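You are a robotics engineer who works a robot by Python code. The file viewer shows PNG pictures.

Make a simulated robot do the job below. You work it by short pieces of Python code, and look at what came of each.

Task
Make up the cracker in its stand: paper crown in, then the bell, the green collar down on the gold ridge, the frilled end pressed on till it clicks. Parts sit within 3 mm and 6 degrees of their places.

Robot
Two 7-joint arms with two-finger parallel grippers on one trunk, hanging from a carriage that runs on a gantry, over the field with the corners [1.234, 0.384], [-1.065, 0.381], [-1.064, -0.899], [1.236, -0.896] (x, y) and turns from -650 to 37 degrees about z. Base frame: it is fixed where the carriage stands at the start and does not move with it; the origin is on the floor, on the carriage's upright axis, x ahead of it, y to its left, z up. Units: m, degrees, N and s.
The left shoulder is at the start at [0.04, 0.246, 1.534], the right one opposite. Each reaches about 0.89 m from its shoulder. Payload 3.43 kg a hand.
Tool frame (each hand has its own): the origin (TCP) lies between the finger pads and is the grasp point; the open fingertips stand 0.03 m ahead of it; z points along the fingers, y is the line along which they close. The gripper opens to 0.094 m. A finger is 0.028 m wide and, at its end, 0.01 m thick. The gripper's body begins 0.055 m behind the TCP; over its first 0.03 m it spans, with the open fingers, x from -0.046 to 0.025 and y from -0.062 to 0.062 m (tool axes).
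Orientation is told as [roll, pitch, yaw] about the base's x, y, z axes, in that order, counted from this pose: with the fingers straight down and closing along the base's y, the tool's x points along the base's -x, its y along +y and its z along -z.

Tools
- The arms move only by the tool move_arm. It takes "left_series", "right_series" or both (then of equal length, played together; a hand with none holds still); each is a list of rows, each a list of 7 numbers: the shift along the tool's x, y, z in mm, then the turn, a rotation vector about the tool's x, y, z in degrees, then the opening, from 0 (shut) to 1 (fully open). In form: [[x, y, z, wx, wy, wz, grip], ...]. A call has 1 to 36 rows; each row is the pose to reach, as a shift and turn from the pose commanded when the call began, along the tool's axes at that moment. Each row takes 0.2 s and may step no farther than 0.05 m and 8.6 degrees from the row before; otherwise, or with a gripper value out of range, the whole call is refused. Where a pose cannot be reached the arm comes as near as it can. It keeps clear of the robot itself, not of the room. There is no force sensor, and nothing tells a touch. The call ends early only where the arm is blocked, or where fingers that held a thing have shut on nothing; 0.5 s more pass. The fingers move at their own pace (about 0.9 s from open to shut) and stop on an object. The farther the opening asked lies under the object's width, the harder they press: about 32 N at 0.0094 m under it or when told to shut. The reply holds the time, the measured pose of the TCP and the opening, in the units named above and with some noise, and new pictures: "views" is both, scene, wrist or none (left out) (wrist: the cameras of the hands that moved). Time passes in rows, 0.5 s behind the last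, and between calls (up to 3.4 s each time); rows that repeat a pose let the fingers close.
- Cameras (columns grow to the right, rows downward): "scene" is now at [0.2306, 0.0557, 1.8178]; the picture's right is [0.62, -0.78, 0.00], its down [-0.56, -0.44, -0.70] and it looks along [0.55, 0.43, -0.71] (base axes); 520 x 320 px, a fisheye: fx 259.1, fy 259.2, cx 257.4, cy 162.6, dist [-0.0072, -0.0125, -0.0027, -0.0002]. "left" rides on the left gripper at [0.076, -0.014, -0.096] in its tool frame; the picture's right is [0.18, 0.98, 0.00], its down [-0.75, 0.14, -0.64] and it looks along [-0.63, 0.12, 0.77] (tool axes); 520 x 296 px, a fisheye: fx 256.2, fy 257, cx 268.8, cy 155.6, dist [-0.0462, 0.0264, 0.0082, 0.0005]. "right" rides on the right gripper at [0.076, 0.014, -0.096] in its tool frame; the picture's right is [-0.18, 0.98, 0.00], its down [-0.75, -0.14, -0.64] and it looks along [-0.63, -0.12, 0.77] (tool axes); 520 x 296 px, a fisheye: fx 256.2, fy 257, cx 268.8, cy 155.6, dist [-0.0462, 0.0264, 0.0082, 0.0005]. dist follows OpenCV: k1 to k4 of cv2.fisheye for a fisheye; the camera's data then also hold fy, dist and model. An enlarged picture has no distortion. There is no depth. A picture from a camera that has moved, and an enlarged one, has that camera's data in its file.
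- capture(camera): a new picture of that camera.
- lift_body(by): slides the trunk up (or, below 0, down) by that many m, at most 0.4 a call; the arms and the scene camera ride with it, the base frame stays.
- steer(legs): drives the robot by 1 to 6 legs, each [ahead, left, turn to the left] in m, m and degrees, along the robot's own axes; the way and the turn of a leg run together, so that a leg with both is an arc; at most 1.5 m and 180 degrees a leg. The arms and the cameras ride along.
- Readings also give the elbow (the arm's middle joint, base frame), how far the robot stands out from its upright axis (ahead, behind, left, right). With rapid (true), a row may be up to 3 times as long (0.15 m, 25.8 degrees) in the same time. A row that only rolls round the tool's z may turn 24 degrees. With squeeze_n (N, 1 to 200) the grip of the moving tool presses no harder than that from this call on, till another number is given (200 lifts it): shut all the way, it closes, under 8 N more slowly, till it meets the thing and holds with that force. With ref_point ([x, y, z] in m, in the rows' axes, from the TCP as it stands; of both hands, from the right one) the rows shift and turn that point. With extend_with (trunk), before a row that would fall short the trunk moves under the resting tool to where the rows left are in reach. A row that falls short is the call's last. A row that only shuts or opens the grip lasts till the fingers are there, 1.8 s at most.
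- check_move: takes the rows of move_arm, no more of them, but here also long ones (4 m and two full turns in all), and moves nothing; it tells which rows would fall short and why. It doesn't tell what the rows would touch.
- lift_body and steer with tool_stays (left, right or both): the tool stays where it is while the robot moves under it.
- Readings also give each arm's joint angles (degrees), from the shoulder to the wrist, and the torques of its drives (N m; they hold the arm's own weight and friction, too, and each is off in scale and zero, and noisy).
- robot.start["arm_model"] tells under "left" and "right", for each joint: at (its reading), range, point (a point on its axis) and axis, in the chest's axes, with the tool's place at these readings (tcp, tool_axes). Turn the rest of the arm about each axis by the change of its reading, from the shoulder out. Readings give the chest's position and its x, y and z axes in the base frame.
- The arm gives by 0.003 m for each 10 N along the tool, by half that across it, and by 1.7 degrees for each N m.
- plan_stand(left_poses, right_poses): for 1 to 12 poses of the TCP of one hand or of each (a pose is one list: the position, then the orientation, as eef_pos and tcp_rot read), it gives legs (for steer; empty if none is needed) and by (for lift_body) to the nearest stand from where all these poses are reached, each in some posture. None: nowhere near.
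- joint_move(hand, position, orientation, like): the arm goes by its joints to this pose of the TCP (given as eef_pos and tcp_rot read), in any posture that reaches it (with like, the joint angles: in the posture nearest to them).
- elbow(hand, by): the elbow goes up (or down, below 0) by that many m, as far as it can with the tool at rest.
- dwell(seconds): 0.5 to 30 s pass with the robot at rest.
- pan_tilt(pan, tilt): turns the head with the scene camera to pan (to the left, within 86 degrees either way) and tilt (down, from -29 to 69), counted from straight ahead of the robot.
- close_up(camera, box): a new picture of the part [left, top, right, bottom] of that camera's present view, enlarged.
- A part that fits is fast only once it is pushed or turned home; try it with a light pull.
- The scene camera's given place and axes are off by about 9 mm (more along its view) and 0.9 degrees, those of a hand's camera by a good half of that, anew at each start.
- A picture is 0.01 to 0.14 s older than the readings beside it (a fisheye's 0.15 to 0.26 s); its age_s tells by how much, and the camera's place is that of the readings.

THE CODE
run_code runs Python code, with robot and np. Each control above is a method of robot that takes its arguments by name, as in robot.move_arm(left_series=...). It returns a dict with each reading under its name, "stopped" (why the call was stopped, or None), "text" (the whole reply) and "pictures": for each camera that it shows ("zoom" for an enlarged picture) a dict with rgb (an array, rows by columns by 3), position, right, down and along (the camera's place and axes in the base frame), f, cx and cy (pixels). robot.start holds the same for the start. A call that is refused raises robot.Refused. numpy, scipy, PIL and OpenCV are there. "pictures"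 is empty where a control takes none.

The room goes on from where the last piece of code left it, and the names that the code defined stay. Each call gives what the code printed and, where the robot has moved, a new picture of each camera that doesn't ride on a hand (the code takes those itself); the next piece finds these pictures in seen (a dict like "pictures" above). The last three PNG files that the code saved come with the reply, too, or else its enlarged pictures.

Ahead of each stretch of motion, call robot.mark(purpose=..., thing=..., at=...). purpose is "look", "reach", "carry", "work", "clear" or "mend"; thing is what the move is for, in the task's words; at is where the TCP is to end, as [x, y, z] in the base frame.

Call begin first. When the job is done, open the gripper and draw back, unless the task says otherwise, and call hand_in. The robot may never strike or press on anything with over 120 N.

Request:
begin()

```text
The code runs in /workdir/runs/start0.
t: 0.0
left_eef_pos: [0.415, 0.4642, 1.1005]
left_tcp_rot: [-0.1, -0.1, 0.0]
left_grip_width: 0.0939
left_joint angles: [5.3, 11.2, 19.3, 99.1, 26.6, -109.8, -45.7]
left_joint torques: [9.35, 8.39, 2.44, 8.56, -0.13, -0.1, -0.26]
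left_elbow: [0.0984, 0.3185, 1.2071]
right_eef_pos: [0.5405, 0.0209, 1.1374]
right_tcp_rot: [-0.1, 0.0, 0.1]
right_grip_width: 0.0942
right_joint angles: [30.7, -13.8, -28.9, 71.2, 15.4, -104.9, 16.7]
right_joint torques: [18.94, -9.52, -0.28, 8.21, -0.01, 0.37, 0.18]
right_elbow: [0.2276, -0.152, 1.2663]
trunk travel left (down, up): [-0.767, 0.014]
robot x, y, heading: [-0.001, 0.0007, 0.0]
stands out: [0.589, 0.094, 0.526, 0.316]
chest position: [0.0003, 0.0009, 1.5336]
chest axes: [[1.0, 0.0, 0.0], [0.0, 1.0, 0.0], [0.0, 0.0, 1.0]]
head pan, tilt: [38.3, 45.4]
at 0 s; pictures: scene
```

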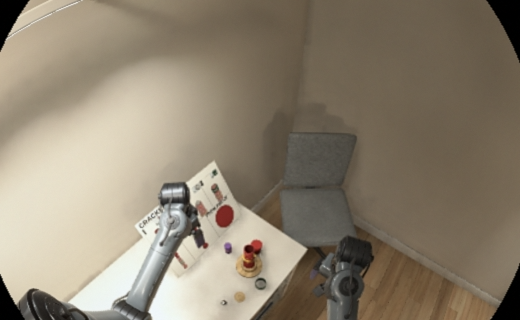

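```python
from PIL import Image
import cv2, json
def save(p,name):
    Image.fromarray(p['rgb']).save(name)
print({k:v for k,v in robot.start.items() if k not in('pictures','text')})
p=robot.start['pictures']['scene']
print({k:v for k,v in p.items() if k!='rgb'})
r=robot.close_up(camera='scene',box=[190,210,310,320]); z=r['pictures']['zoom']; save(z,'a.png'); print(r['text']); print({k:v for k,v in z.items() if k!='rgb'}, z['rgb'].shape)
z1=z
r=robot.close_up(camera='scene',box=[125,150,255,280]); z=r['pictures']['zoom']; save(z,'b.png')
r=robot.capture(camera='left'); save(r['pictures']['left'],'c.png')
```

```text
{'stopped': None, 't': 0.0, 'left_eef_pos': [0.415, 0.4642, 1.1005], 'left_tcp_rot': [-0.1, -0.1, 0.0], 'left_grip_width': 0.0939, 'left_joint angles': [5.3, 11.2, 19.3, 99.1, 26.6, -109.8, -45.7], 'left_joint torques': [9.35, 8.39, 2.44, 8.56, -0.13, -0.1, -0.26], 'left_elbow': [0.0984, 0.3185, 1.2071], 'right_eef_pos': [0.5405, 0.0209, 1.1374], 'right_tcp_rot': [-0.1, 0.0, 0.1], 'right_grip_width': 0.0942, 'right_joint angles': [30.7, -13.8, -28.9, 71.2, 15.4, -104.9, 16.7], 'right_joint torques': [18.94, -9.52, -0.28, 8.21, -0.01, 0.37, 0.18], 'right_elbow': [0.2276, -0.152, 1.2663], 'trunk travel left (down, up)': [-0.767, 0.014], 'robot x, y, heading': [-0.001, 0.0007, 0.0], 'stands out': [0.589, 0.094, 0.526, 0.316], 'chest position': [0.0003, 0.0009, 1.5336], 'chest axes': [[1.0, 0.0, 0.0], [0.0, 1.0, 0.0], [0.0, 0.0, 1.0]], 'head pan, tilt': [38.3, 45.4], 'arm_model': {'left': {'at': [5.26, 11.18, 19.27, 99.13, 26.63, -109.84, -45.7], 'range': [[-66.0, 170.0], [-23.0, 147.0], [-147.0, 147.0], [2.0, 144.0], [-84.0, 84.0], [-115.0, 115.0], [-172.0, 172.0]], 'point': [[0.04, 0.1732, 0.0], [0.04, 0.2462, 0.0], [0.0491, 0.2659, -0.0993], [0.0997, 0.322, -0.3263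], [0.3641, 0.4114, -0.2698], [0.4154, 0.464, -0.2433], [0.4154, 0.464, -0.2983]], 'axis': [[0.0, -1.0, 0.0], [0.9958, 0.0, 0.0916], [-0.0898, -0.194, 0.9769], [0.3454, -0.9261, -0.1521], [-0.237, -0.2429, 0.9407], [0.7157, -0.6984, 0.0], [0.0, 0.0, 1.0]], 'slides': [False, False, False, False, False, False, False], 'tcp': [0.4154, 0.464, -0.4333], 'tool_axes': [[-1.0, 0.0, 0.0], [0.0, 1.0, 0.0], [0.0, 0.0, -1.0]]}, 'right': {'at': [30.72, -13.78, -28.93, 71.17, 15.36, -104.86, 16.71], 'range': [[-66.0, 170.0], [-23.0, 147.0], [-147.0, 147.0], [2.0, 144.0], [-84.0, 84.0], [-115.0, 115.0], [-172.0, 172.0]], 'point': [[0.04, -0.1732, 0.0], [0.04, -0.2462, 0.0], [0.0904, -0.222, -0.0848], [0.2298, -0.1508, -0.2658], [0.4686, -0.0008, -0.226], [0.5409, 0.0209, -0.206], [0.5409, 0.0209, -0.261]], 'axis': [[0.0, -1.0, 0.0], [-0.8597, 0.0, -0.5108], [0.4961, 0.2382, -0.835], [0.5224, -0.85, 0.0679], [0.2456, 0.0738, -0.9666], [0.2874, -0.9578, -0.0001], [0.0, 0.0001, -1.0]], 'slides': [False, False, False, False, False, False, False], 'tcp': [0.5409, 0.0209, -0.396], 'tool_axes': [[-1.0, 0.0001, 0.0], [0.0001, 1.0, 0.0001], [0.0, 0.0001, -1.0]]}}}
{'position': array([0.2306, 0.0557, 1.8178]), 'right': array([ 0.6197, -0.7849,  0.    ]), 'down': array([-0.559 , -0.4414, -0.7019]), 'along': array([ 0.5509,  0.435 , -0.7123]), 'f': 259.1, 'cx': 257.4, 'cy': 162.6, 'fy': 259.2, 'dist': array([-0.0072, -0.0125, -0.0027, -0.0002]), 'model': 'fisheye', 'age_s': 0.222}
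3.67 times; it has an f, cx and cy of its own
{'position': array([0.2306, 0.0557, 1.8178]), 'right': array([ 0.6197, -0.7849,  0.    ]), 'down': array([-0.559 , -0.4414, -0.7019]), 'along': array([ 0.5509,  0.435 , -0.7123]), 'f': 951.6, 'cx': 293.2, 'cy': -170.9, 'age_s': 0.222} (520, 520, 3)
at 0 s; pictures: a.png, b.png, c.png
```

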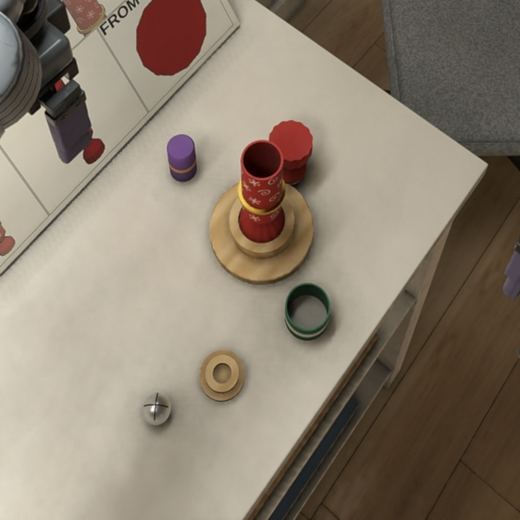

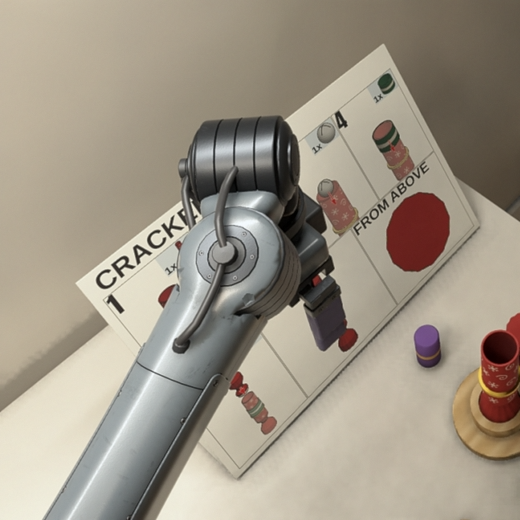

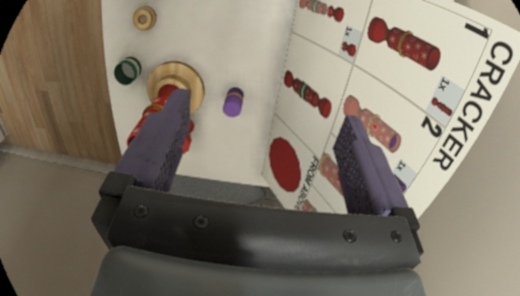

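```python
pl=r['pictures']['left']
print({k:v for k,v in pl.items() if k!='rgb'})
r=robot.close_up(camera='left',box=[260,0,520,230]); z=r['pictures']['zoom']; Image.fromarray(z['rgb']).rotate(90,expand=True).resize((900,1000),Image.LANCZOS).save('a.png')
r=robot.close_up(camera='left',box=[100,0,260,160]); zl=r['pictures']['zoom']; save(zl,'b.png'); print({k:v for k,v in zl.items() if k!='rgb'})
r=robot.capture(camera='right'); save(r['pictures']['right'],'c.png'); pr=r['pictures']['right']
```

```text
{'position': array([0.3374, 0.4476, 1.1969]), 'right': array([-1.838e-01,  9.830e-01, -4.000e-04]), 'down': array([0.7542, 0.1413, 0.6413]), 'along': array([ 0.6304,  0.1176, -0.7673]), 'f': 256.2, 'cx': 268.8, 'cy': 155.6, 'fy': 257.0, 'dist': array([-0.0462,  0.0264,  0.0082,  0.0005]), 'model': 'fisheye', 'age_s': 0.213}
{'position': array([0.3374, 0.4476, 1.1969]), 'right': array([-1.838e-01,  9.830e-01, -4.000e-04]), 'down': array([0.7542, 0.1413, 0.6413]), 'along': array([ 0.6304,  0.1176, -0.7673]), 'f': 571.2, 'cx': 539.4, 'cy': 501.9, 'age_s': 0.213}
at 0 s; pictures: a.png, b.png, c.png
```

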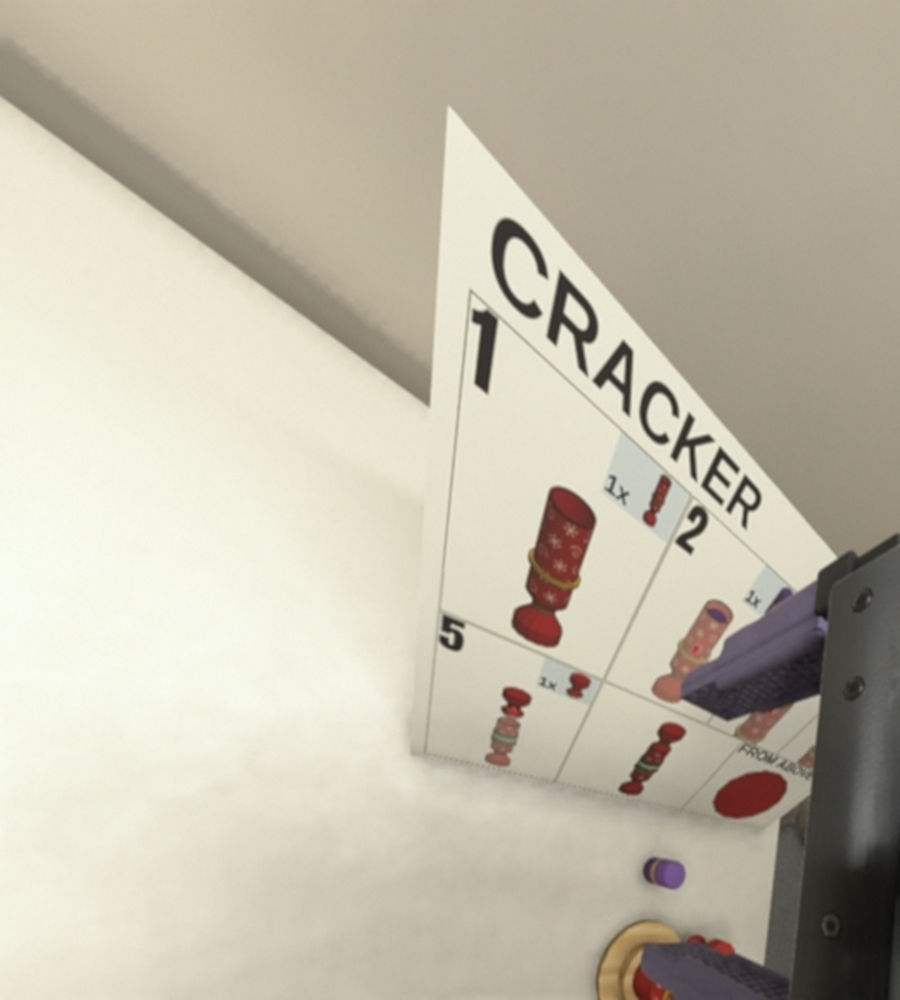

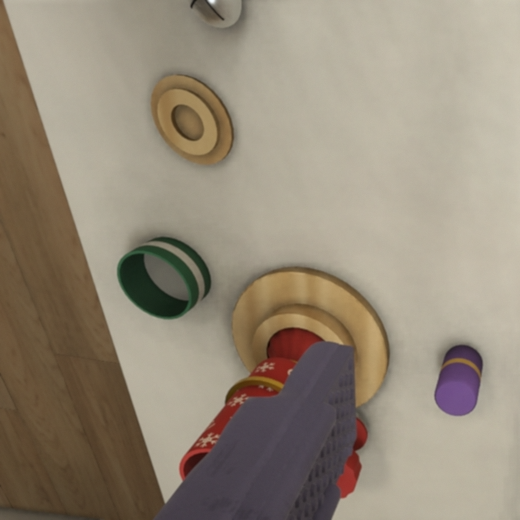

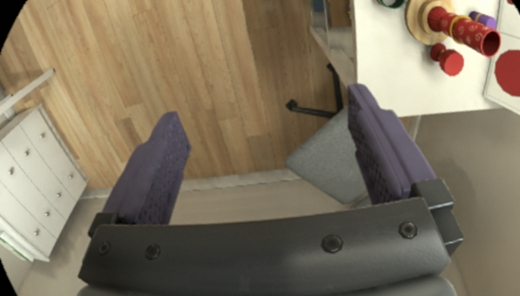

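```python
def zoom(cam,box,name=None):
    z=robot.close_up(camera=cam,box=[int(b) for b in box])['pictures']['zoom']
    if name: save(z,name)
    return z
zr=zoom('right',[370,0,520,100]); Image.fromarray(zr['rgb']).resize((zr['rgb'].shape[1]*2,zr['rgb'].shape[0]*2),Image.LANCZOS).save('a.png')
print({k:v for k,v in zr.items() if k!='rgb'},zr['rgb'].shape)
zs1=zoom('scene',[218,230,274,286]); Image.fromarray(zs1['rgb']).resize((1040,1040),Image.LANCZOS).save('b.png')
print({k:v for k,v in zs1.items() if k!='rgb'},zs1['rgb'].shape)
zs2=zoom('scene',[214,262,270,318]); Image.fromarray(zs2['rgb']).resize((1040,1040),Image.LANCZOS).save('c.png')
print({k:v for k,v in zs2.items() if k!='rgb'},zs2['rgb'].shape)
```

```text
{'position': array([0.4649, 0.0351, 1.2338]), 'right': array([ 1.837e-01,  9.830e-01, -5.000e-04]), 'down': array([ 0.754 , -0.1406,  0.6417]), 'along': array([ 0.6307, -0.1183, -0.7669]), 'f': 272.3, 'cx': -64.0, 'cy': 583.6, 'age_s': 0.203} (520, 520, 3)
{'position': array([0.2306, 0.0557, 1.8178]), 'right': array([ 0.6197, -0.7849,  0.    ]), 'down': array([-0.559 , -0.4414, -0.7019]), 'along': array([ 0.5509,  0.435 , -0.7123]), 'f': 1939.8, 'cx': 353.8, 'cy': -504.7, 'age_s': 0.222} (520, 520, 3)
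{'position': array([0.2306, 0.0557, 1.8178]), 'right': array([ 0.6197, -0.7849,  0.    ]), 'down': array([-0.559 , -0.4414, -0.7019]), 'along': array([ 0.5509,  0.435 , -0.7123]), 'f': 1785.3, 'cx': 383.6, 'cy': -722.7, 'age_s': 0.222} (520, 520, 3)
at 0 s; pictures: a.png, b.png, c.png
```

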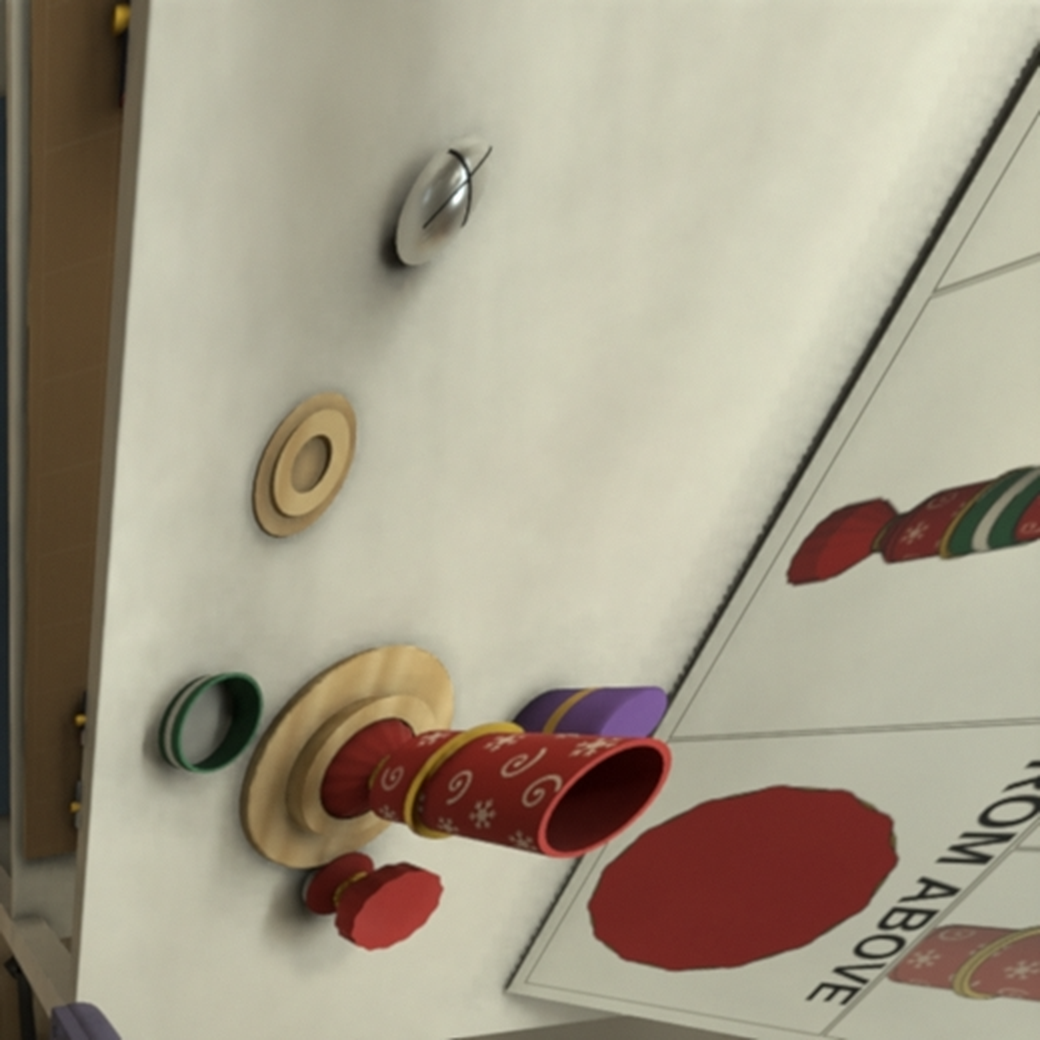

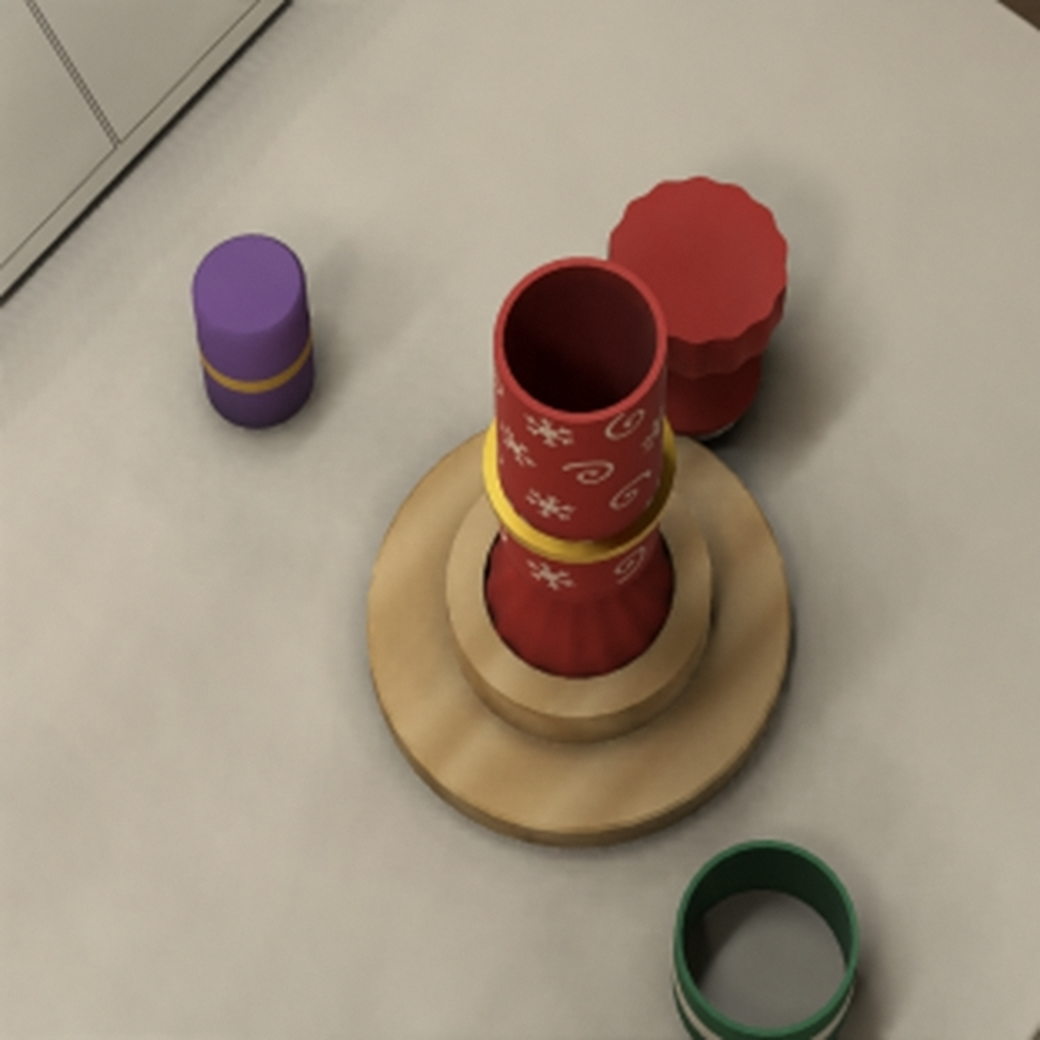

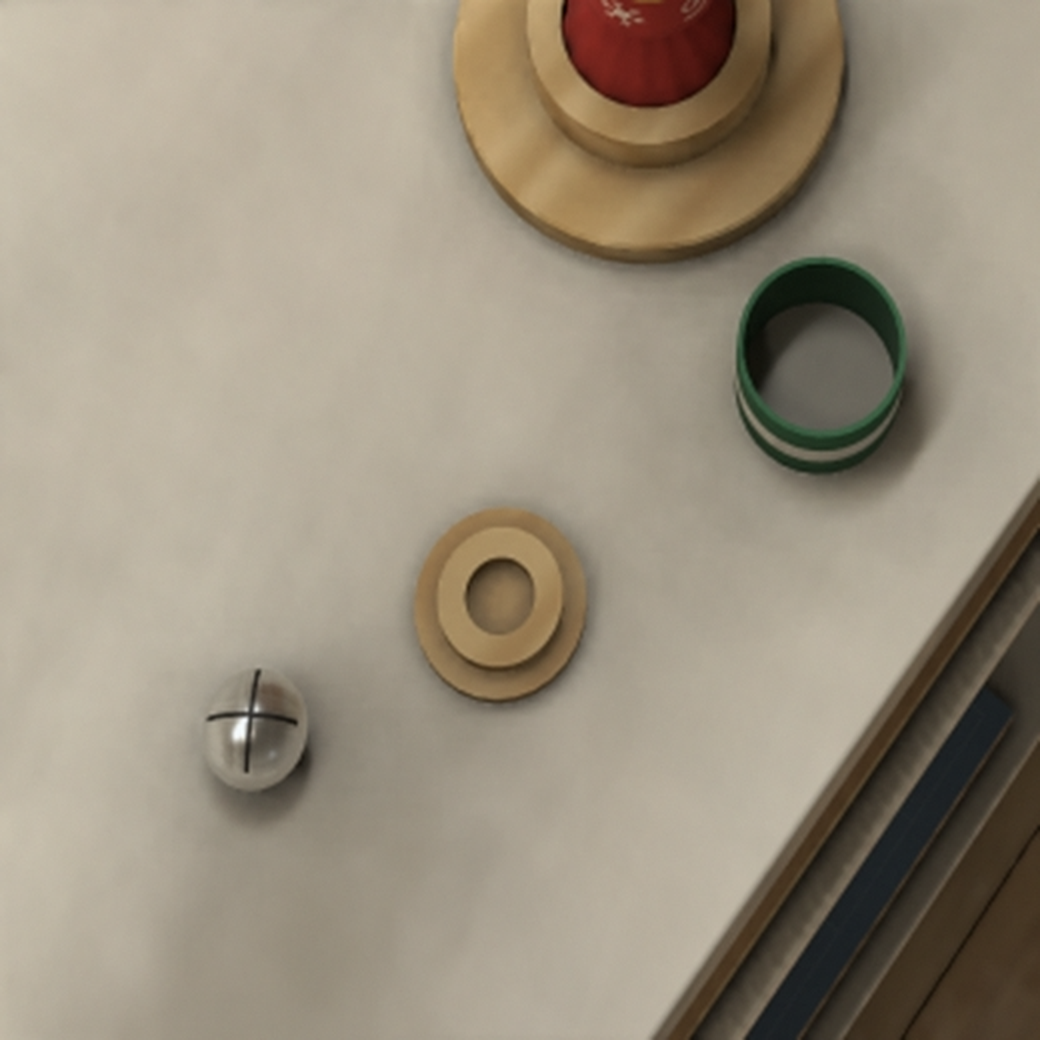

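```python
def ray(p,u,v):
    fy=p.get('fy',p['f'])
    x=(u-p['cx'])/p['f']; y=(v-p['cy'])/fy
    if p.get('model')=='fisheye':
        K=np.array([[p['f'],0,p['cx']],[0,fy,p['cy']],[0,0,1]])
        x,y=cv2.fisheye.undistortPoints(np.array([[[u,v]]],float),K,np.array(p['dist']))[0,0]
    d=x*np.array(p['right'])+y*np.array(p['down'])+np.array(p['along'])
    return np.array(p['position']),d/np.linalg.norm(d)
def tri(rays):
    A=np.zeros((3,3));b=np.zeros(3)
    for o,d in rays:
        M=np.eye(3)-np.outer(d,d);A+=M;b+=M@o
    X=np.linalg.solve(A,b)
    return X,[round(1000*np.linalg.norm(np.cross(X-o,d)),1) for o,d in rays]
def proj(p,X):
    X=np.atleast_2d(X)-p['position']
    x=X@p['right'];y=X@p['down'];z=X@p['along']
    fy=p.get('fy',p['f'])
    if p.get('model')=='fisheye':
        r=np.hypot(x,y);th=np.arctan2(r,z);k=p['dist']
        td=th*(1+k[0]*th**2+k[1]*th**4+k[2]*th**6+k[3]*th**8)
        return np.stack([p['cx']+p['f']*td*x/r,p['cy']+fy*td*y/r],1)
    return np.stack([p['cx']+p['f']*x/z,p['cy']+fy*y/z],1)
def atz(p,u,v,z):
    o,d=ray(p,u,v);return o+d*(z-o[2])/d[2]
np.set_printoptions(precision=4,suppress=True)
obs0={'bell':[(zr,467/2,180/2),(zs2,253/2,714/2)],
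'ring':[(zr,311/2,461/2),(zs2,499/2,596/2),(zl,187,122)],
'collar':[(zr,216/2,722/2),(zs2,822/2,346/2),(zl,157,283)],
'tube':[(zr,605/2,797/2),(zs1,581/2,339/2)],
'frill':[(zr,389/2,906/2),(zs1,698/2,260/2)],
'crown':[(zr,631/2,716/2),(zs1,249/2,284/2),(zl,456,394)]}
P0={}
for k,o in obs0.items():
    P0[k],e=tri([ray(*a) for a in o]);print(k,P0[k],e)
def wid(p,u1,u2,v,z): return np.linalg.norm(atz(p,u1/2,v/2,z)-atz(p,u2/2,v/2,z))
print('crown',wid(zs1,193,306,284,P0['crown'][2]),'tube',wid(zs1,495,667,339,P0['tube'][2]),wid(zs1,504,657,339,P0['tube'][2]),'frill',wid(zs1,609,788,260,P0['frill'][2]),'collar',wid(zs2,737,907,346,P0['collar'][2]),'bell',wid(zs2,202,310,730,P0['bell'][2]-.015))
```

```text
bell [0.3425 0.3094 0.7949] [np.float64(1.0), np.float64(1.0)]
ring [0.408  0.2656 0.8143] [np.float64(6.8), np.float64(13.4), np.float64(7.9)]
collar [0.5006 0.2354 0.8286] [np.float64(8.1), np.float64(12.4), np.float64(5.7)]
tube [0.5423 0.3346 0.9536] [np.float64(7.3), np.float64(7.3)]
frill [0.6218 0.362  0.8332] [np.float64(7.7), np.float64(7.7)]
crown [0.5329 0.433  0.8594] [np.float64(8.2), np.float64(11.0), np.float64(5.4)]
crown 0.029500157491754678 tube 0.040067829494345696 0.03564173205020278 frill 0.048228260889535274 collar 0.04424565481434599 bell 0.027541166767355994
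at 0 s; pictures: none, as the robot has not moved
```

```python
def show(z,name,s=2): Image.fromarray(z['rgb']).resize((z['rgb'].shape[1]*s,z['rgb'].shape[0]*s),Image.LANCZOS).save(name)
zg=zoom('scene',[300,230,390,320]); show(zg,'a.png')
zf1=zoom('left',[150,75,210,135]); show(zf1,'b.png')
zf2=zoom('left',[320,100,380,160]); show(zf2,'c.png')
print(robot.plan_stand(left_poses=[[0.533,0.433,0.86,0,0,0],[0.3425,0.31,0.83,0,0,0],[0.5,0.235,0.83,0,0,0],[0.62,0.36,0.85,0,0,60],[0.542,0.335,1.08,0,0,0],[0.542,0.335,0.92,0,0,0]])['text'])
```

```text
legs: [[0.075, 0.0, 0.0]]
by: -0.3
at 0 s; pictures: scene, a.png, b.png, c.png
```

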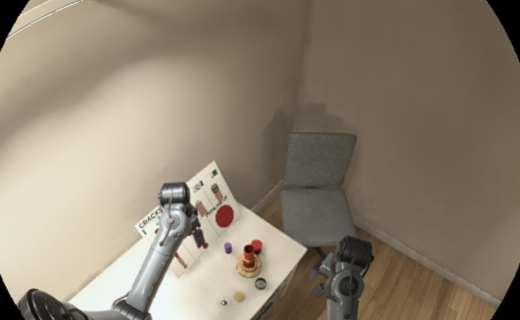

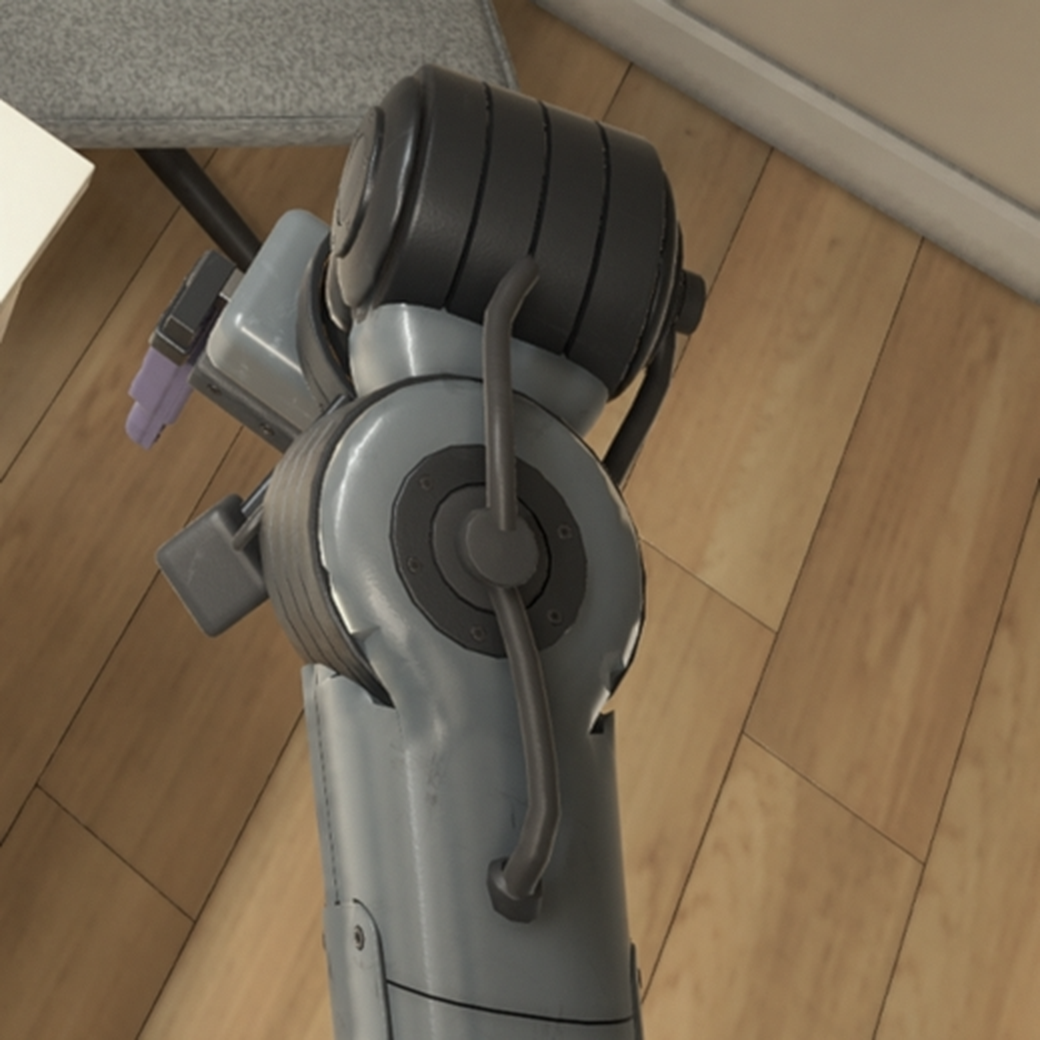

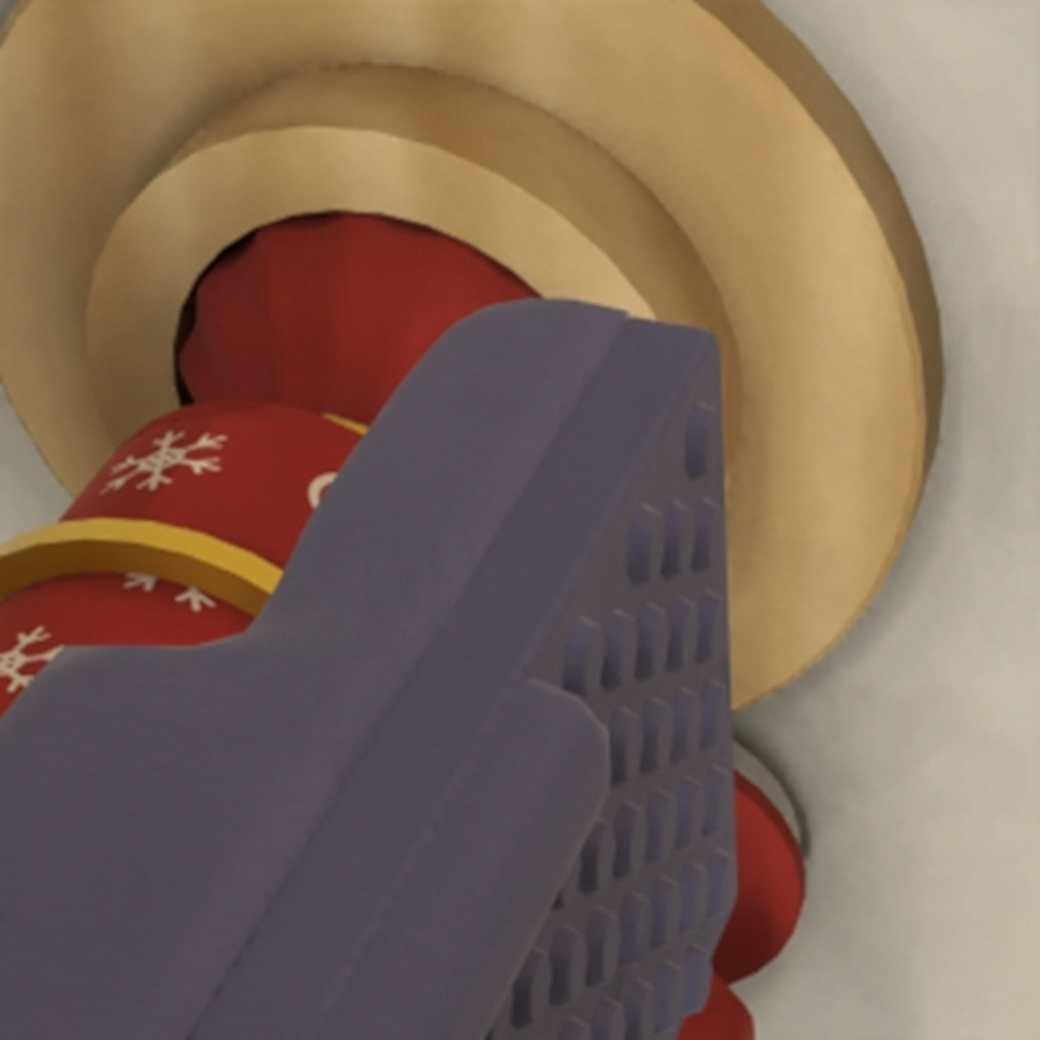

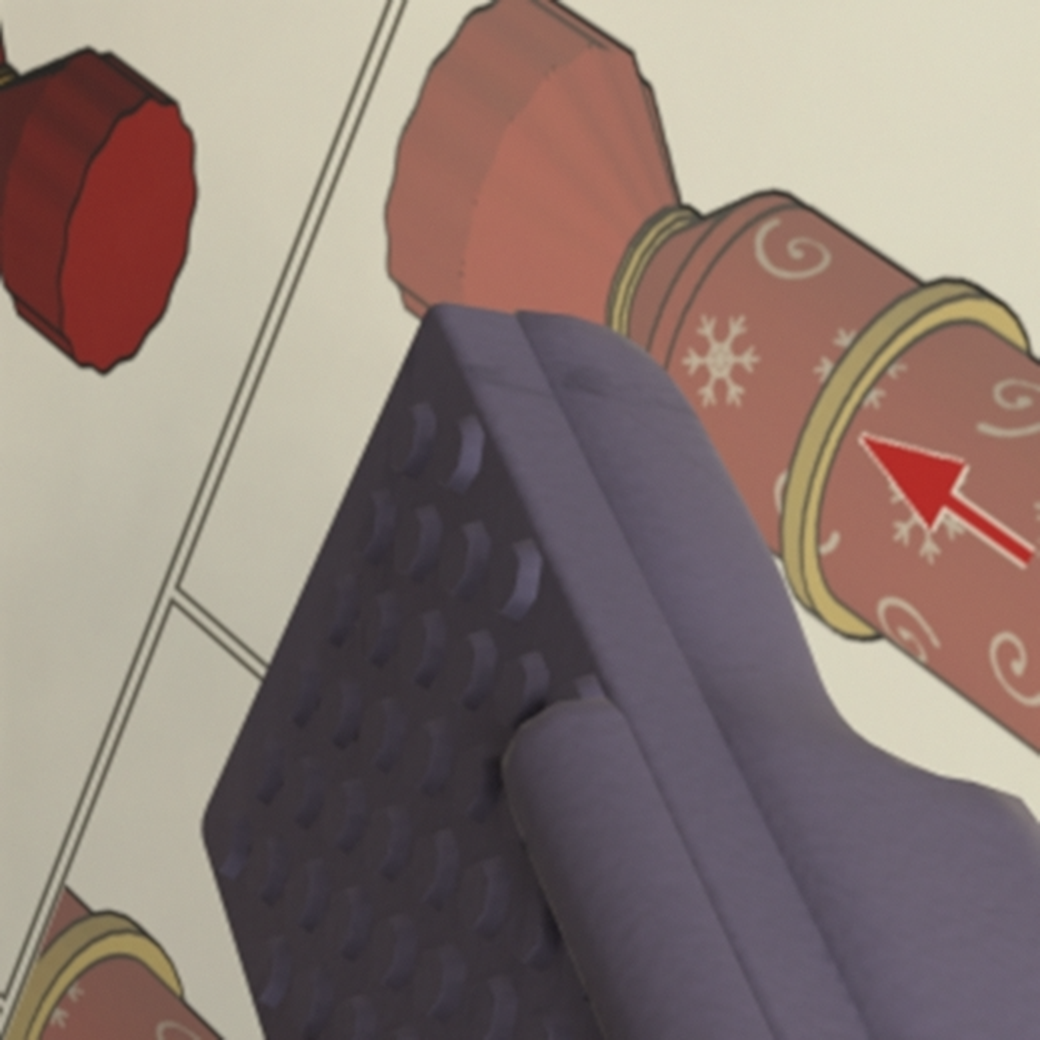

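```python
from scipy.spatial.transform import Rotation as Rot
R0=np.diag([-1.,1,-1])
def Rof(rpy): return Rot.from_euler('xyz',rpy,degrees=True).as_matrix()@R0
st=robot.start
Rt=Rof(st['left_tcp_rot']);pt=np.array(st['left_eef_pos'])
Rc=np.stack([zf1['right'],zf1['down'],zf1['along']],1)
print(Rt.T@Rc, Rt.T@(zf1['position']-pt))
print(R0.T@Rc, R0.T@(zf1['position']-pt))
for z,u,v,y in [(zf1,716,335,-.047),(zf1,737,890,-.047),(zf2,432,306,.047),(zf2,202,825,.047),(zf1,530,680,-.047),(zf2,615,705,.047)]:
    o,d=ray(z,u/2,v/2);o=R0.T@(o-pt);d=R0.T@d
    print(o+d*(y-o[1])/d[1])
zc=zoom('scene',[125,150,255,280]); zcl=zoom('left',[260,0,520,230]); show(zcl,'a.png')
zf=zoom('left',[100,60,430,230]); show(zf,'b.png')
for uv in [(238,477),(478,226)]: print('card bottom',atz(zc,*uv,0.795))
r=robot.capture(camera='left'); print(r['text'])
```

```text
[[ 0.1838 -0.7553 -0.6291]
 [ 0.983   0.1402  0.1189]
 [-0.0016 -0.6402  0.7682]] [ 0.0774 -0.0168 -0.0965]
[[ 0.1838 -0.7542 -0.6304]
 [ 0.983   0.1413  0.1176]
 [ 0.0004 -0.6413  0.7673]] [ 0.0776 -0.0166 -0.0964]
[ 0.0163 -0.047   0.0223]
[-0.0083 -0.047   0.0236]
[0.0075 0.047  0.0407]
[-0.0202  0.047   0.0405]
[ 0.0156 -0.047  -0.0005]
[0.0072 0.047  0.0132]
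card bottom [0.2917 0.5179 0.795 ]
card bottom [0.7078 0.5207 0.795 ]
taken
at 0 s; pictures: a.png, b.png
```

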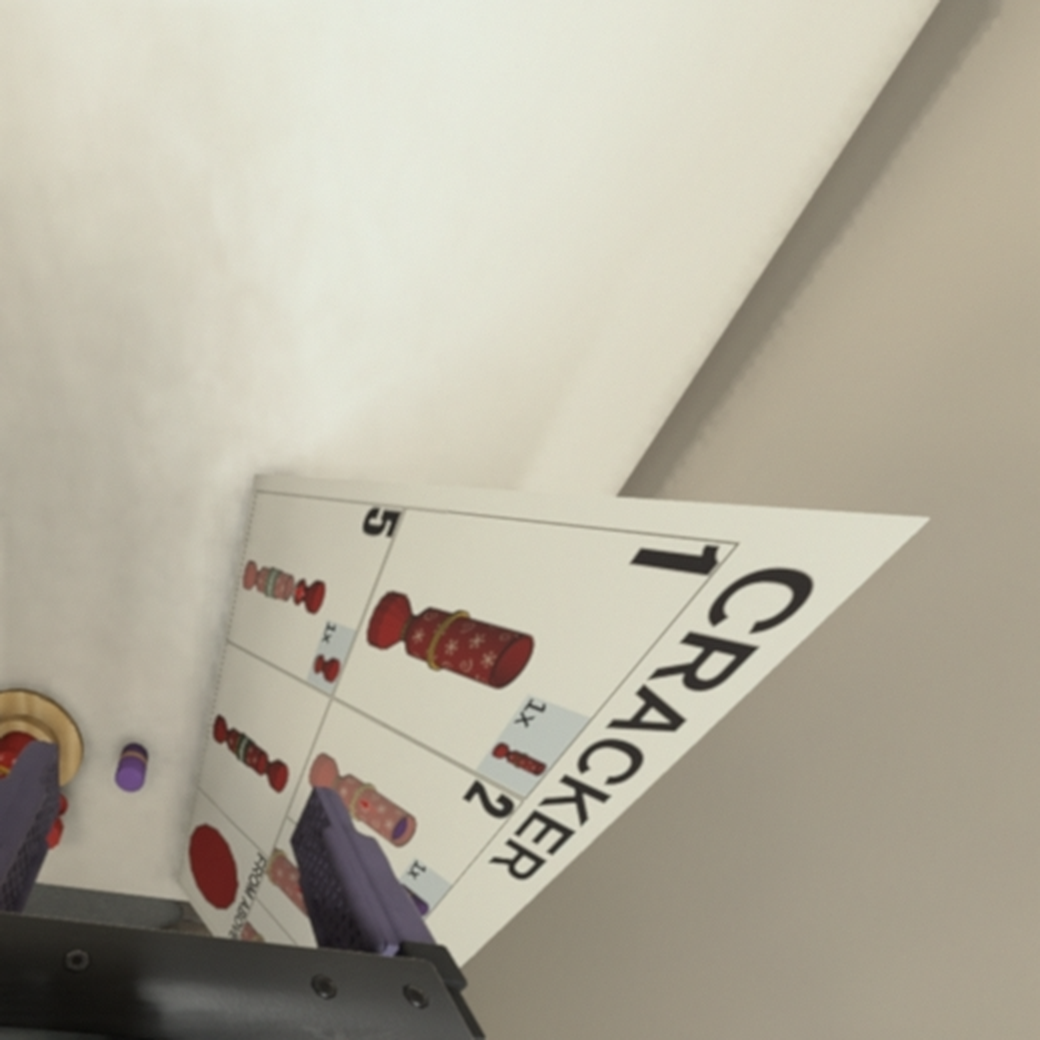

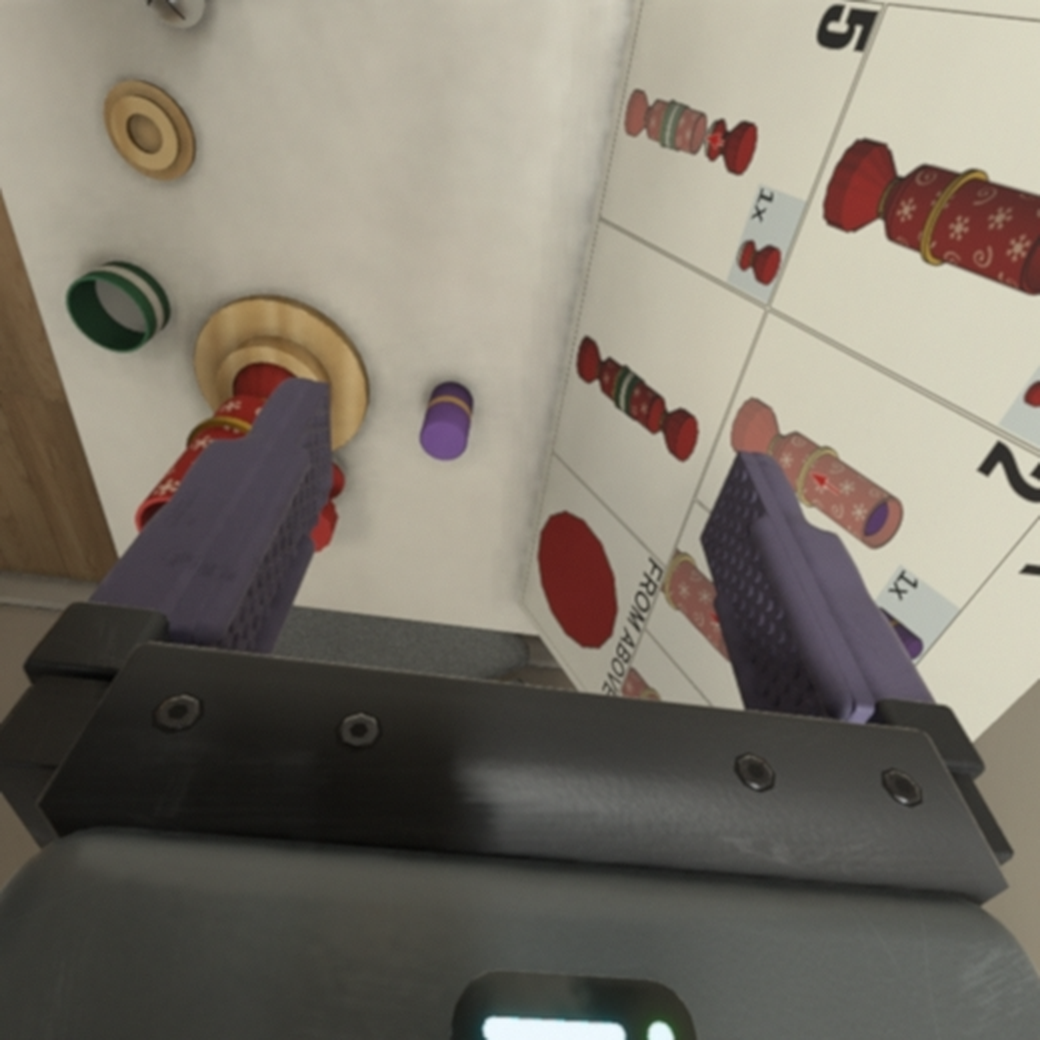

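```python
print(r.keys())
cmd={'p':np.array(st['left_eef_pos']),'R':R0.copy(),'g':1.0}
def row(p,R,g):
    d=cmd['R'].T@(np.array(p)-cmd['p'])*1000
    w=Rot.from_matrix(cmd['R'].T@R).as_rotvec(degrees=True)
    return [float(x) for x in (*d,*w,g)]
seq=[(0.533,0.433,1.0,0),(0.533,0.433,0.85,0),(0.533,0.433,1.03,0),(0.542,0.335,1.03,0),(0.3425,0.31,1.0,0),(0.3425,0.31,0.825,0),(0.542,0.335,1.03,0),(0.5,0.235,0.825,0),(0.542,0.335,1.03,0),(0.542,0.335,0.92,0),(0.542,0.335,1.0,0),(0.625,0.36,1.0,60),(0.625,0.36,0.85,60),(0.625,0.36,1.06,60),(0.542,0.335,1.06,60),(0.542,0.335,0.99,60)]
for dx in (0.10,0.13,0.16,0.19):
    rr=robot.check_move(left_series=[row([x-dx,y,z],Rof([0,0,a]),1) for x,y,z,a in seq]); print(dx,rr['text'])
```

```text
dict_keys(['stopped', 'text', 'taken', 'pictures'])
0.1 left hand would fall short: row 6 (row 6: the arm would meet the robot's body; short by 0.12 m and 0.0 degrees; another posture of the arm reaches the last pose; with extend_with the robot looks for a place from which the rows are in reach)
0.13 left hand would fall short: row 6, 7 (row 6: the arm would meet the robot's body; short by 0.15 m and 0.0 degrees; another posture of the arm reaches the last pose; with extend_with the robot looks for a place from which the rows are in reach)
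0.16 left hand would fall short: row 5, 6, 7 (row 5: the arm would meet the robot's body; short by 0.008 m and 0.0 degrees; another posture of the arm reaches the last pose; with extend_with the robot looks for a place from which the rows are in reach)
0.19 left hand would fall short: row 5, 6, 7, 8 (row 5: the arm would meet the robot's body; short by 0.01 m and 0.0 degrees; another posture of the arm reaches the last pose; with extend_with the robot looks for a place from which the rows are in reach)
at 0 s; pictures: scene
```

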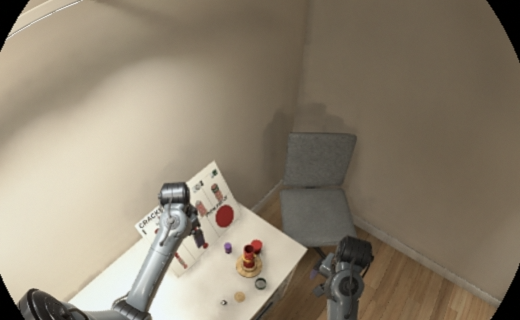

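```python
for dx,dy,dz in [(0,0,.15),(0,0,.2),(0,0,.3),(0.05,0,.1),(0.05,0,.15),(0.05,0,.2),(0.075,0,.1),(0.075,0,.15),(0.075,0,.2),(0.075,0,.3),(0.1,0,.1),(0.1,0,.15),(0.1,0,.2),(0.1,-0.05,.1),(0.1,-0.05,.15),(0.1,-0.1,.15)]:
    rr=robot.check_move(left_series=[row([x-dx,y-dy,z+dz],Rof([0,0,a]),1) for x,y,z,a in seq]); print(dx,dy,dz,rr['text'])
```

```text
0 0 0.15 left hand would fall short: row 1, 3, 4, 5, 6, 7, 8, 9, 10, 11, 12, 13, 14, 15, 16 (row 1: the arm would meet the robot's body; short by 0.097 m and 0.0 degrees; another posture of the arm reaches the last pose; with extend_with the robot looks for a place from which the rows are in reach)
0 0 0.2 left hand would fall short: row 1, 2, 3, 4, 5, 6, 7, 8, 9, 10, 11, 12, 13, 14, 15, 16 (row 1: the arm would meet the robot's body; short by 0.138 m and 0.0 degrees; another posture of the arm reaches the last pose; with extend_with the robot looks for a place from which the rows are in reach)
0 0 0.3 left hand would fall short: row 1, 2, 3, 4, 5, 6, 7, 8, 9, 10, 11, 12, 13, 14, 15, 16 (row 1: the arm would meet the robot's body; short by 0.233 m and 0.0 degrees; another posture of the arm reaches the last pose; with extend_with the robot looks for a place from which the rows are in reach)
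0.05 0 0.1 left hand would fall short: row 3, 4, 5, 6, 7, 8, 9, 10, 11, 12, 13, 14, 15 (row 3: the arm would meet the robot's body; short by 0.029 m and 0.0 degrees; another posture of the arm reaches the last pose; with extend_with the robot looks for a place from which the rows are in reach)
0.05 0 0.15 left hand would fall short: row 1, 3, 4, 5, 6, 7, 8, 9, 10, 11, 12, 14, 15, 16 (row 1: the arm would meet the robot's body; short by 0.088 m and 0.0 degrees; another posture of the arm reaches the last pose; with extend_with the robot looks for a place from which the rows are in reach)
0.05 0 0.2 left hand would fall short: row 1, 2, 3, 4, 5, 6, 7, 8, 9, 10, 11, 12, 13, 14, 15, 16 (row 1: the arm would meet the robot's body; short by 0.124 m and 0.0 degrees; another posture of the arm reaches the last pose; with extend_with the robot looks for a place from which the rows are in reach)
0.075 0 0.1 left hand would fall short: row 3, 4, 5, 6, 7, 8, 9, 10, 11, 12, 13, 15 (row 3: the arm would meet the robot's body; short by 0.029 m and 0.0 degrees; another posture of the arm reaches the last pose; with extend_with the robot looks for a place from which the rows are in reach)
0.075 0 0.15 left hand would fall short: row 1, 3, 4, 5, 6, 7, 8, 9, 10, 11, 12, 14, 15, 16 (row 1: the arm would meet the robot's body; short by 0.071 m and 0.0 degrees; another posture of the arm reaches the last pose; with extend_with the robot looks for a place from which the rows are in reach)
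0.075 0 0.2 left hand would fall short: row 1, 2, 3, 4, 5, 6, 7, 8, 9, 10, 11, 12, 13, 14, 15, 16 (row 1: the arm would meet the robot's body; short by 0.112 m and 0.0 degrees; another posture of the arm reaches the last pose; with extend_with the robot looks for a place from which the rows are in reach)
0.075 0 0.3 left hand would fall short: row 1, 2, 3, 4, 5, 6, 7, 8, 9, 10, 11, 12, 13, 14, 15, 16 (row 1: the arm would meet the robot's body; short by 0.206 m and 0.0 degrees; another posture of the arm reaches the last pose; with extend_with the robot looks for a place from which the rows are in reach)
0.1 0 0.1 left hand would fall short: row 1, 3, 4, 5, 6, 7, 8, 9, 10, 11, 12, 13, 15 (row 1: the arm would meet the robot's body; short by 0.012 m and 0.0 degrees; another posture of the arm reaches the last pose; with extend_with the robot looks for a place from which the rows are in reach)
0.1 0 0.15 left hand would fall short: row 1, 2, 3, 4, 5, 6, 7, 8, 9, 10, 11, 12, 14, 15, 16 (row 1: the arm would meet the robot's body; short by 0.06 m and 0.0 degrees; another posture of the arm reaches the last pose; with extend_with the robot looks for a place from which the rows are in reach)
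0.1 0 0.2 left hand would fall short: row 1, 2, 3, 4, 5, 6, 7, 8, 9, 10, 11, 12, 13, 14, 15, 16 (row 1: the arm would meet the robot's body; short by 0.105 m and 0.0 degrees; another posture of the arm reaches the last pose; with extend_with the robot looks for a place from which the rows are in reach)
0.1 -0.05 0.1 left hand would fall short: row 3, 4, 5, 6, 7, 8, 9, 10, 11, 12, 13, 15 (row 3: the arm would meet the robot's body; short by 0.01 m and 0.0 degrees; another posture of the arm reaches the last pose; with extend_with the robot looks for a place from which the rows are in reach)
0.1 -0.05 0.15 left hand would fall short: row 1, 3, 4, 5, 6, 7, 8, 9, 10, 11, 12, 13, 14, 15, 16 (row 1: the arm would meet the robot's body; short by 0.037 m and 0.0 degrees; another posture of the arm reaches the last pose; with extend_with the robot looks for a place from which the rows are in reach)
0.1 -0.1 0.15 left hand would fall short: row 3, 4, 5, 6, 7, 8, 9, 10, 11, 12, 13, 14, 15, 16 (row 3: the arm would meet the robot's body; short by 0.024 m and 0.0 degrees; another posture of the arm reaches the last pose; with extend_with the robot looks for a place from which the rows are in reach)
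at 0 s; pictures: scene
```

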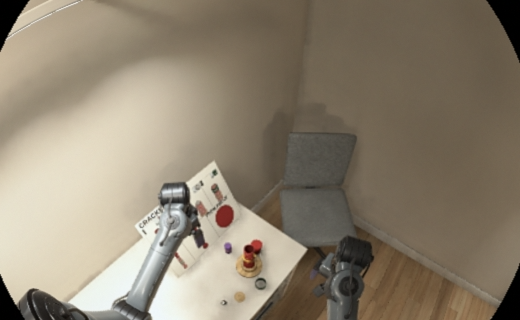

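```python
def mkseq(a1,a2,a3,a4):
    return [(0.533,0.433,1.0,a1),(0.533,0.433,0.85,a1),(0.533,0.433,1.02,a1),(0.542,0.335,1.02,a1),(0.38,0.31,0.98,a2),(0.3425,0.31,0.825,a2),(0.45,0.32,1.0,a2),(0.542,0.335,1.0,a2),(0.5,0.235,0.98,a3),(0.5,0.235,0.825,a3),(0.5,0.235,1.0,a3),(0.542,0.335,1.01,a3),(0.542,0.335,0.92,a3),(0.542,0.335,1.0,a3),(0.625,0.36,1.0,a4),(0.625,0.36,0.85,a4),(0.625,0.36,1.05,a4),(0.542,0.335,1.05,a4),(0.542,0.335,0.99,a4)]
import re
for dx,dy,dz in [(0.05,0,0),(0.075,0,0),(0.1,0,0),(0.1,-0.05,0),(0.13,-0.05,0),(0.15,-0.1,0)]:
  for ya in [(0,0,0,60),(45,45,45,60)]:
    rr=robot.check_move(left_series=[row([x-dx,y-dy,z+dz],Rof([0,0,a]),1) for x,y,z,a in mkseq(*ya)]); print(dx,dy,dz,ya,rr['text'][:200])
print(rr.keys())
```

```text
0.05 0 0 (0, 0, 0, 60) left hand would fall short: row 16, 17 (row 16: the arm is stretched; short by 0.058 m and 0.0 degrees; another posture of the arm reaches the last pose; with extend_with the robot looks for a place f
0.05 0 0 (45, 45, 45, 60) left hand would fall short: row 1, 6, 16, 17 (row 1: the arm would meet the robot's body; short by 0.102 m and 37.0 degrees; another posture of the arm reaches the last pose; with extend_with the robo
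0.075 0 0 (0, 0, 0, 60) left hand would fall short: row 6, 16 (row 6: the arm would meet the robot's body; short by 0.07 m and 0.0 degrees; another posture of the arm reaches the last pose; with extend_with the robot looks f
0.075 0 0 (45, 45, 45, 60) left hand would fall short: row 1, 6, 16 (row 1: the arm would meet the robot's body; short by 0.093 m and 37.0 degrees; another posture of the arm reaches the last pose; with extend_with the robot lo
0.1 0 0 (0, 0, 0, 60) left hand would fall short: row 6 (row 6: the arm would meet the robot's body; short by 0.1 m and 0.0 degrees; another posture of the arm reaches the last pose; with extend_with the robot looks for a 
0.1 0 0 (45, 45, 45, 60) left hand would fall short: row 1, 2, 6 (row 1: the arm would meet the robot's body; short by 0.105 m and 45.0 degrees; another posture of the arm reaches the last pose; with extend_with the robot loo
0.1 -0.05 0 (0, 0, 0, 60) left hand would fall short: row 6, 16 (row 6: the arm would meet the robot's body; short by 0.112 m and 0.0 degrees; another posture of the arm reaches the last pose; with extend_with the robot looks 
0.1 -0.05 0 (45, 45, 45, 60) left hand would fall short: row 6, 16 (row 6: the arm would meet the robot's body; short by 0.127 m and 0.0 degrees; another posture of the arm reaches the last pose; with extend_with the robot looks 
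0.13 -0.05 0 (0, 0, 0, 60) left hand would fall short: row 6, 7, 18 (row 6: the arm would meet the robot's body; short by 0.14 m and 0.0 degrees; another posture of the arm reaches the last pose; with extend_with the robot look
0.13 -0.05 0 (45, 45, 45, 60) left hand would fall short: row 6, 7 (row 6: the arm would meet the robot's body; short by 0.14 m and 0.0 degrees; another posture of the arm reaches the last pose; with extend_with the robot looks fo
0.15 -0.1 0 (0, 0, 0, 60) left hand would fall short: row 6, 7, 18 (row 6: the arm would meet the robot's body; short by 0.16 m and 0.0 degrees; another posture of the arm reaches the last pose; with extend_with the robot look
0.15 -0.1 0 (45, 45, 45, 60) left hand would fall short: row 6, 7, 10 (row 6: the arm would meet the robot's body; short by 0.145 m and 0.0 degrees; another posture of the arm reaches the last pose; with extend_with the robot loo
dict_keys(['stopped', 'text', 'left hand would fall short', 'pictures'])
at 0 s; pictures: scene
```

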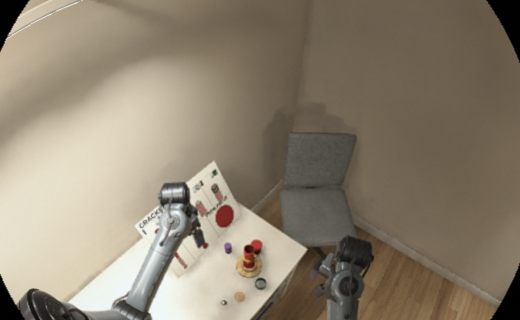

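```python
def short(rr): return rr['text'].split('; another')[0].split('; with ext')[0][:170]
for dx,dy,dz in [(0.05,0,0),(0.05,0,0.05),(0.1,0,0),(0.1,0.05,0),(0.1,0.1,0),(0.12,0.15,0)]:
  for ya in [(0,0,0,60),(-45,-45,-45,-45),(-90,-90,-90,-150)]:
    rr=robot.check_move(left_series=[row([x-dx,y-dy,z+dz],Rof([0,0,a]),1) for x,y,z,a in mkseq(*ya)]); print(dx,dy,dz,ya,short(rr))
```

```text
0.05 0 0 (0, 0, 0, 60) left hand would fall short: row 16, 17 (row 16: the arm is stretched; short by 0.058 m and 0.0 degrees
0.05 0 0 (-45, -45, -45, -45) left hand would fall short: row 16, 17 (row 16: the arm is stretched; short by 0.055 m and 0.0 degrees
0.05 0 0 (-90, -90, -90, -150) left hand would fall short: row 16 (row 16: the arm is stretched; short by 0.051 m and 0.0 degrees
0.05 0 0.05 (0, 0, 0, 60) left hand would fall short: row 5, 6, 7, 8, 9, 16 (row 5: the arm would meet the robot's body; short by 0.169 m and 0.0 degrees
0.05 0 0.05 (-45, -45, -45, -45) left hand would fall short: row 16 (row 16: the arm is stretched; short by 0.005 m and 0.0 degrees
0.05 0 0.05 (-90, -90, -90, -150) every row is in reach
0.1 0 0 (0, 0, 0, 60) left hand would fall short: row 6 (row 6: the arm would meet the robot's body; short by 0.1 m and 0.0 degrees
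0.1 0 0 (-45, -45, -45, -45) every row is in reach
0.1 0 0 (-90, -90, -90, -150) every row is in reach
0.1 0.05 0 (0, 0, 0, 60) left hand would fall short: row 6 (row 6: the arm would meet the robot's body; short by 0.08 m and 0.0 degrees
0.1 0.05 0 (-45, -45, -45, -45) every row is in reach
0.1 0.05 0 (-90, -90, -90, -150) every row is in reach
0.1 0.1 0 (0, 0, 0, 60) every row is in reach
0.1 0.1 0 (-45, -45, -45, -45) every row is in reach
0.1 0.1 0 (-90, -90, -90, -150) every row is in reach
0.12 0.15 0 (0, 0, 0, 60) every row is in reach
0.12 0.15 0 (-45, -45, -45, -45) every row is in reach
0.12 0.15 0 (-90, -90, -90, -150) every row is in reach
at 0 s; pictures: scene
```

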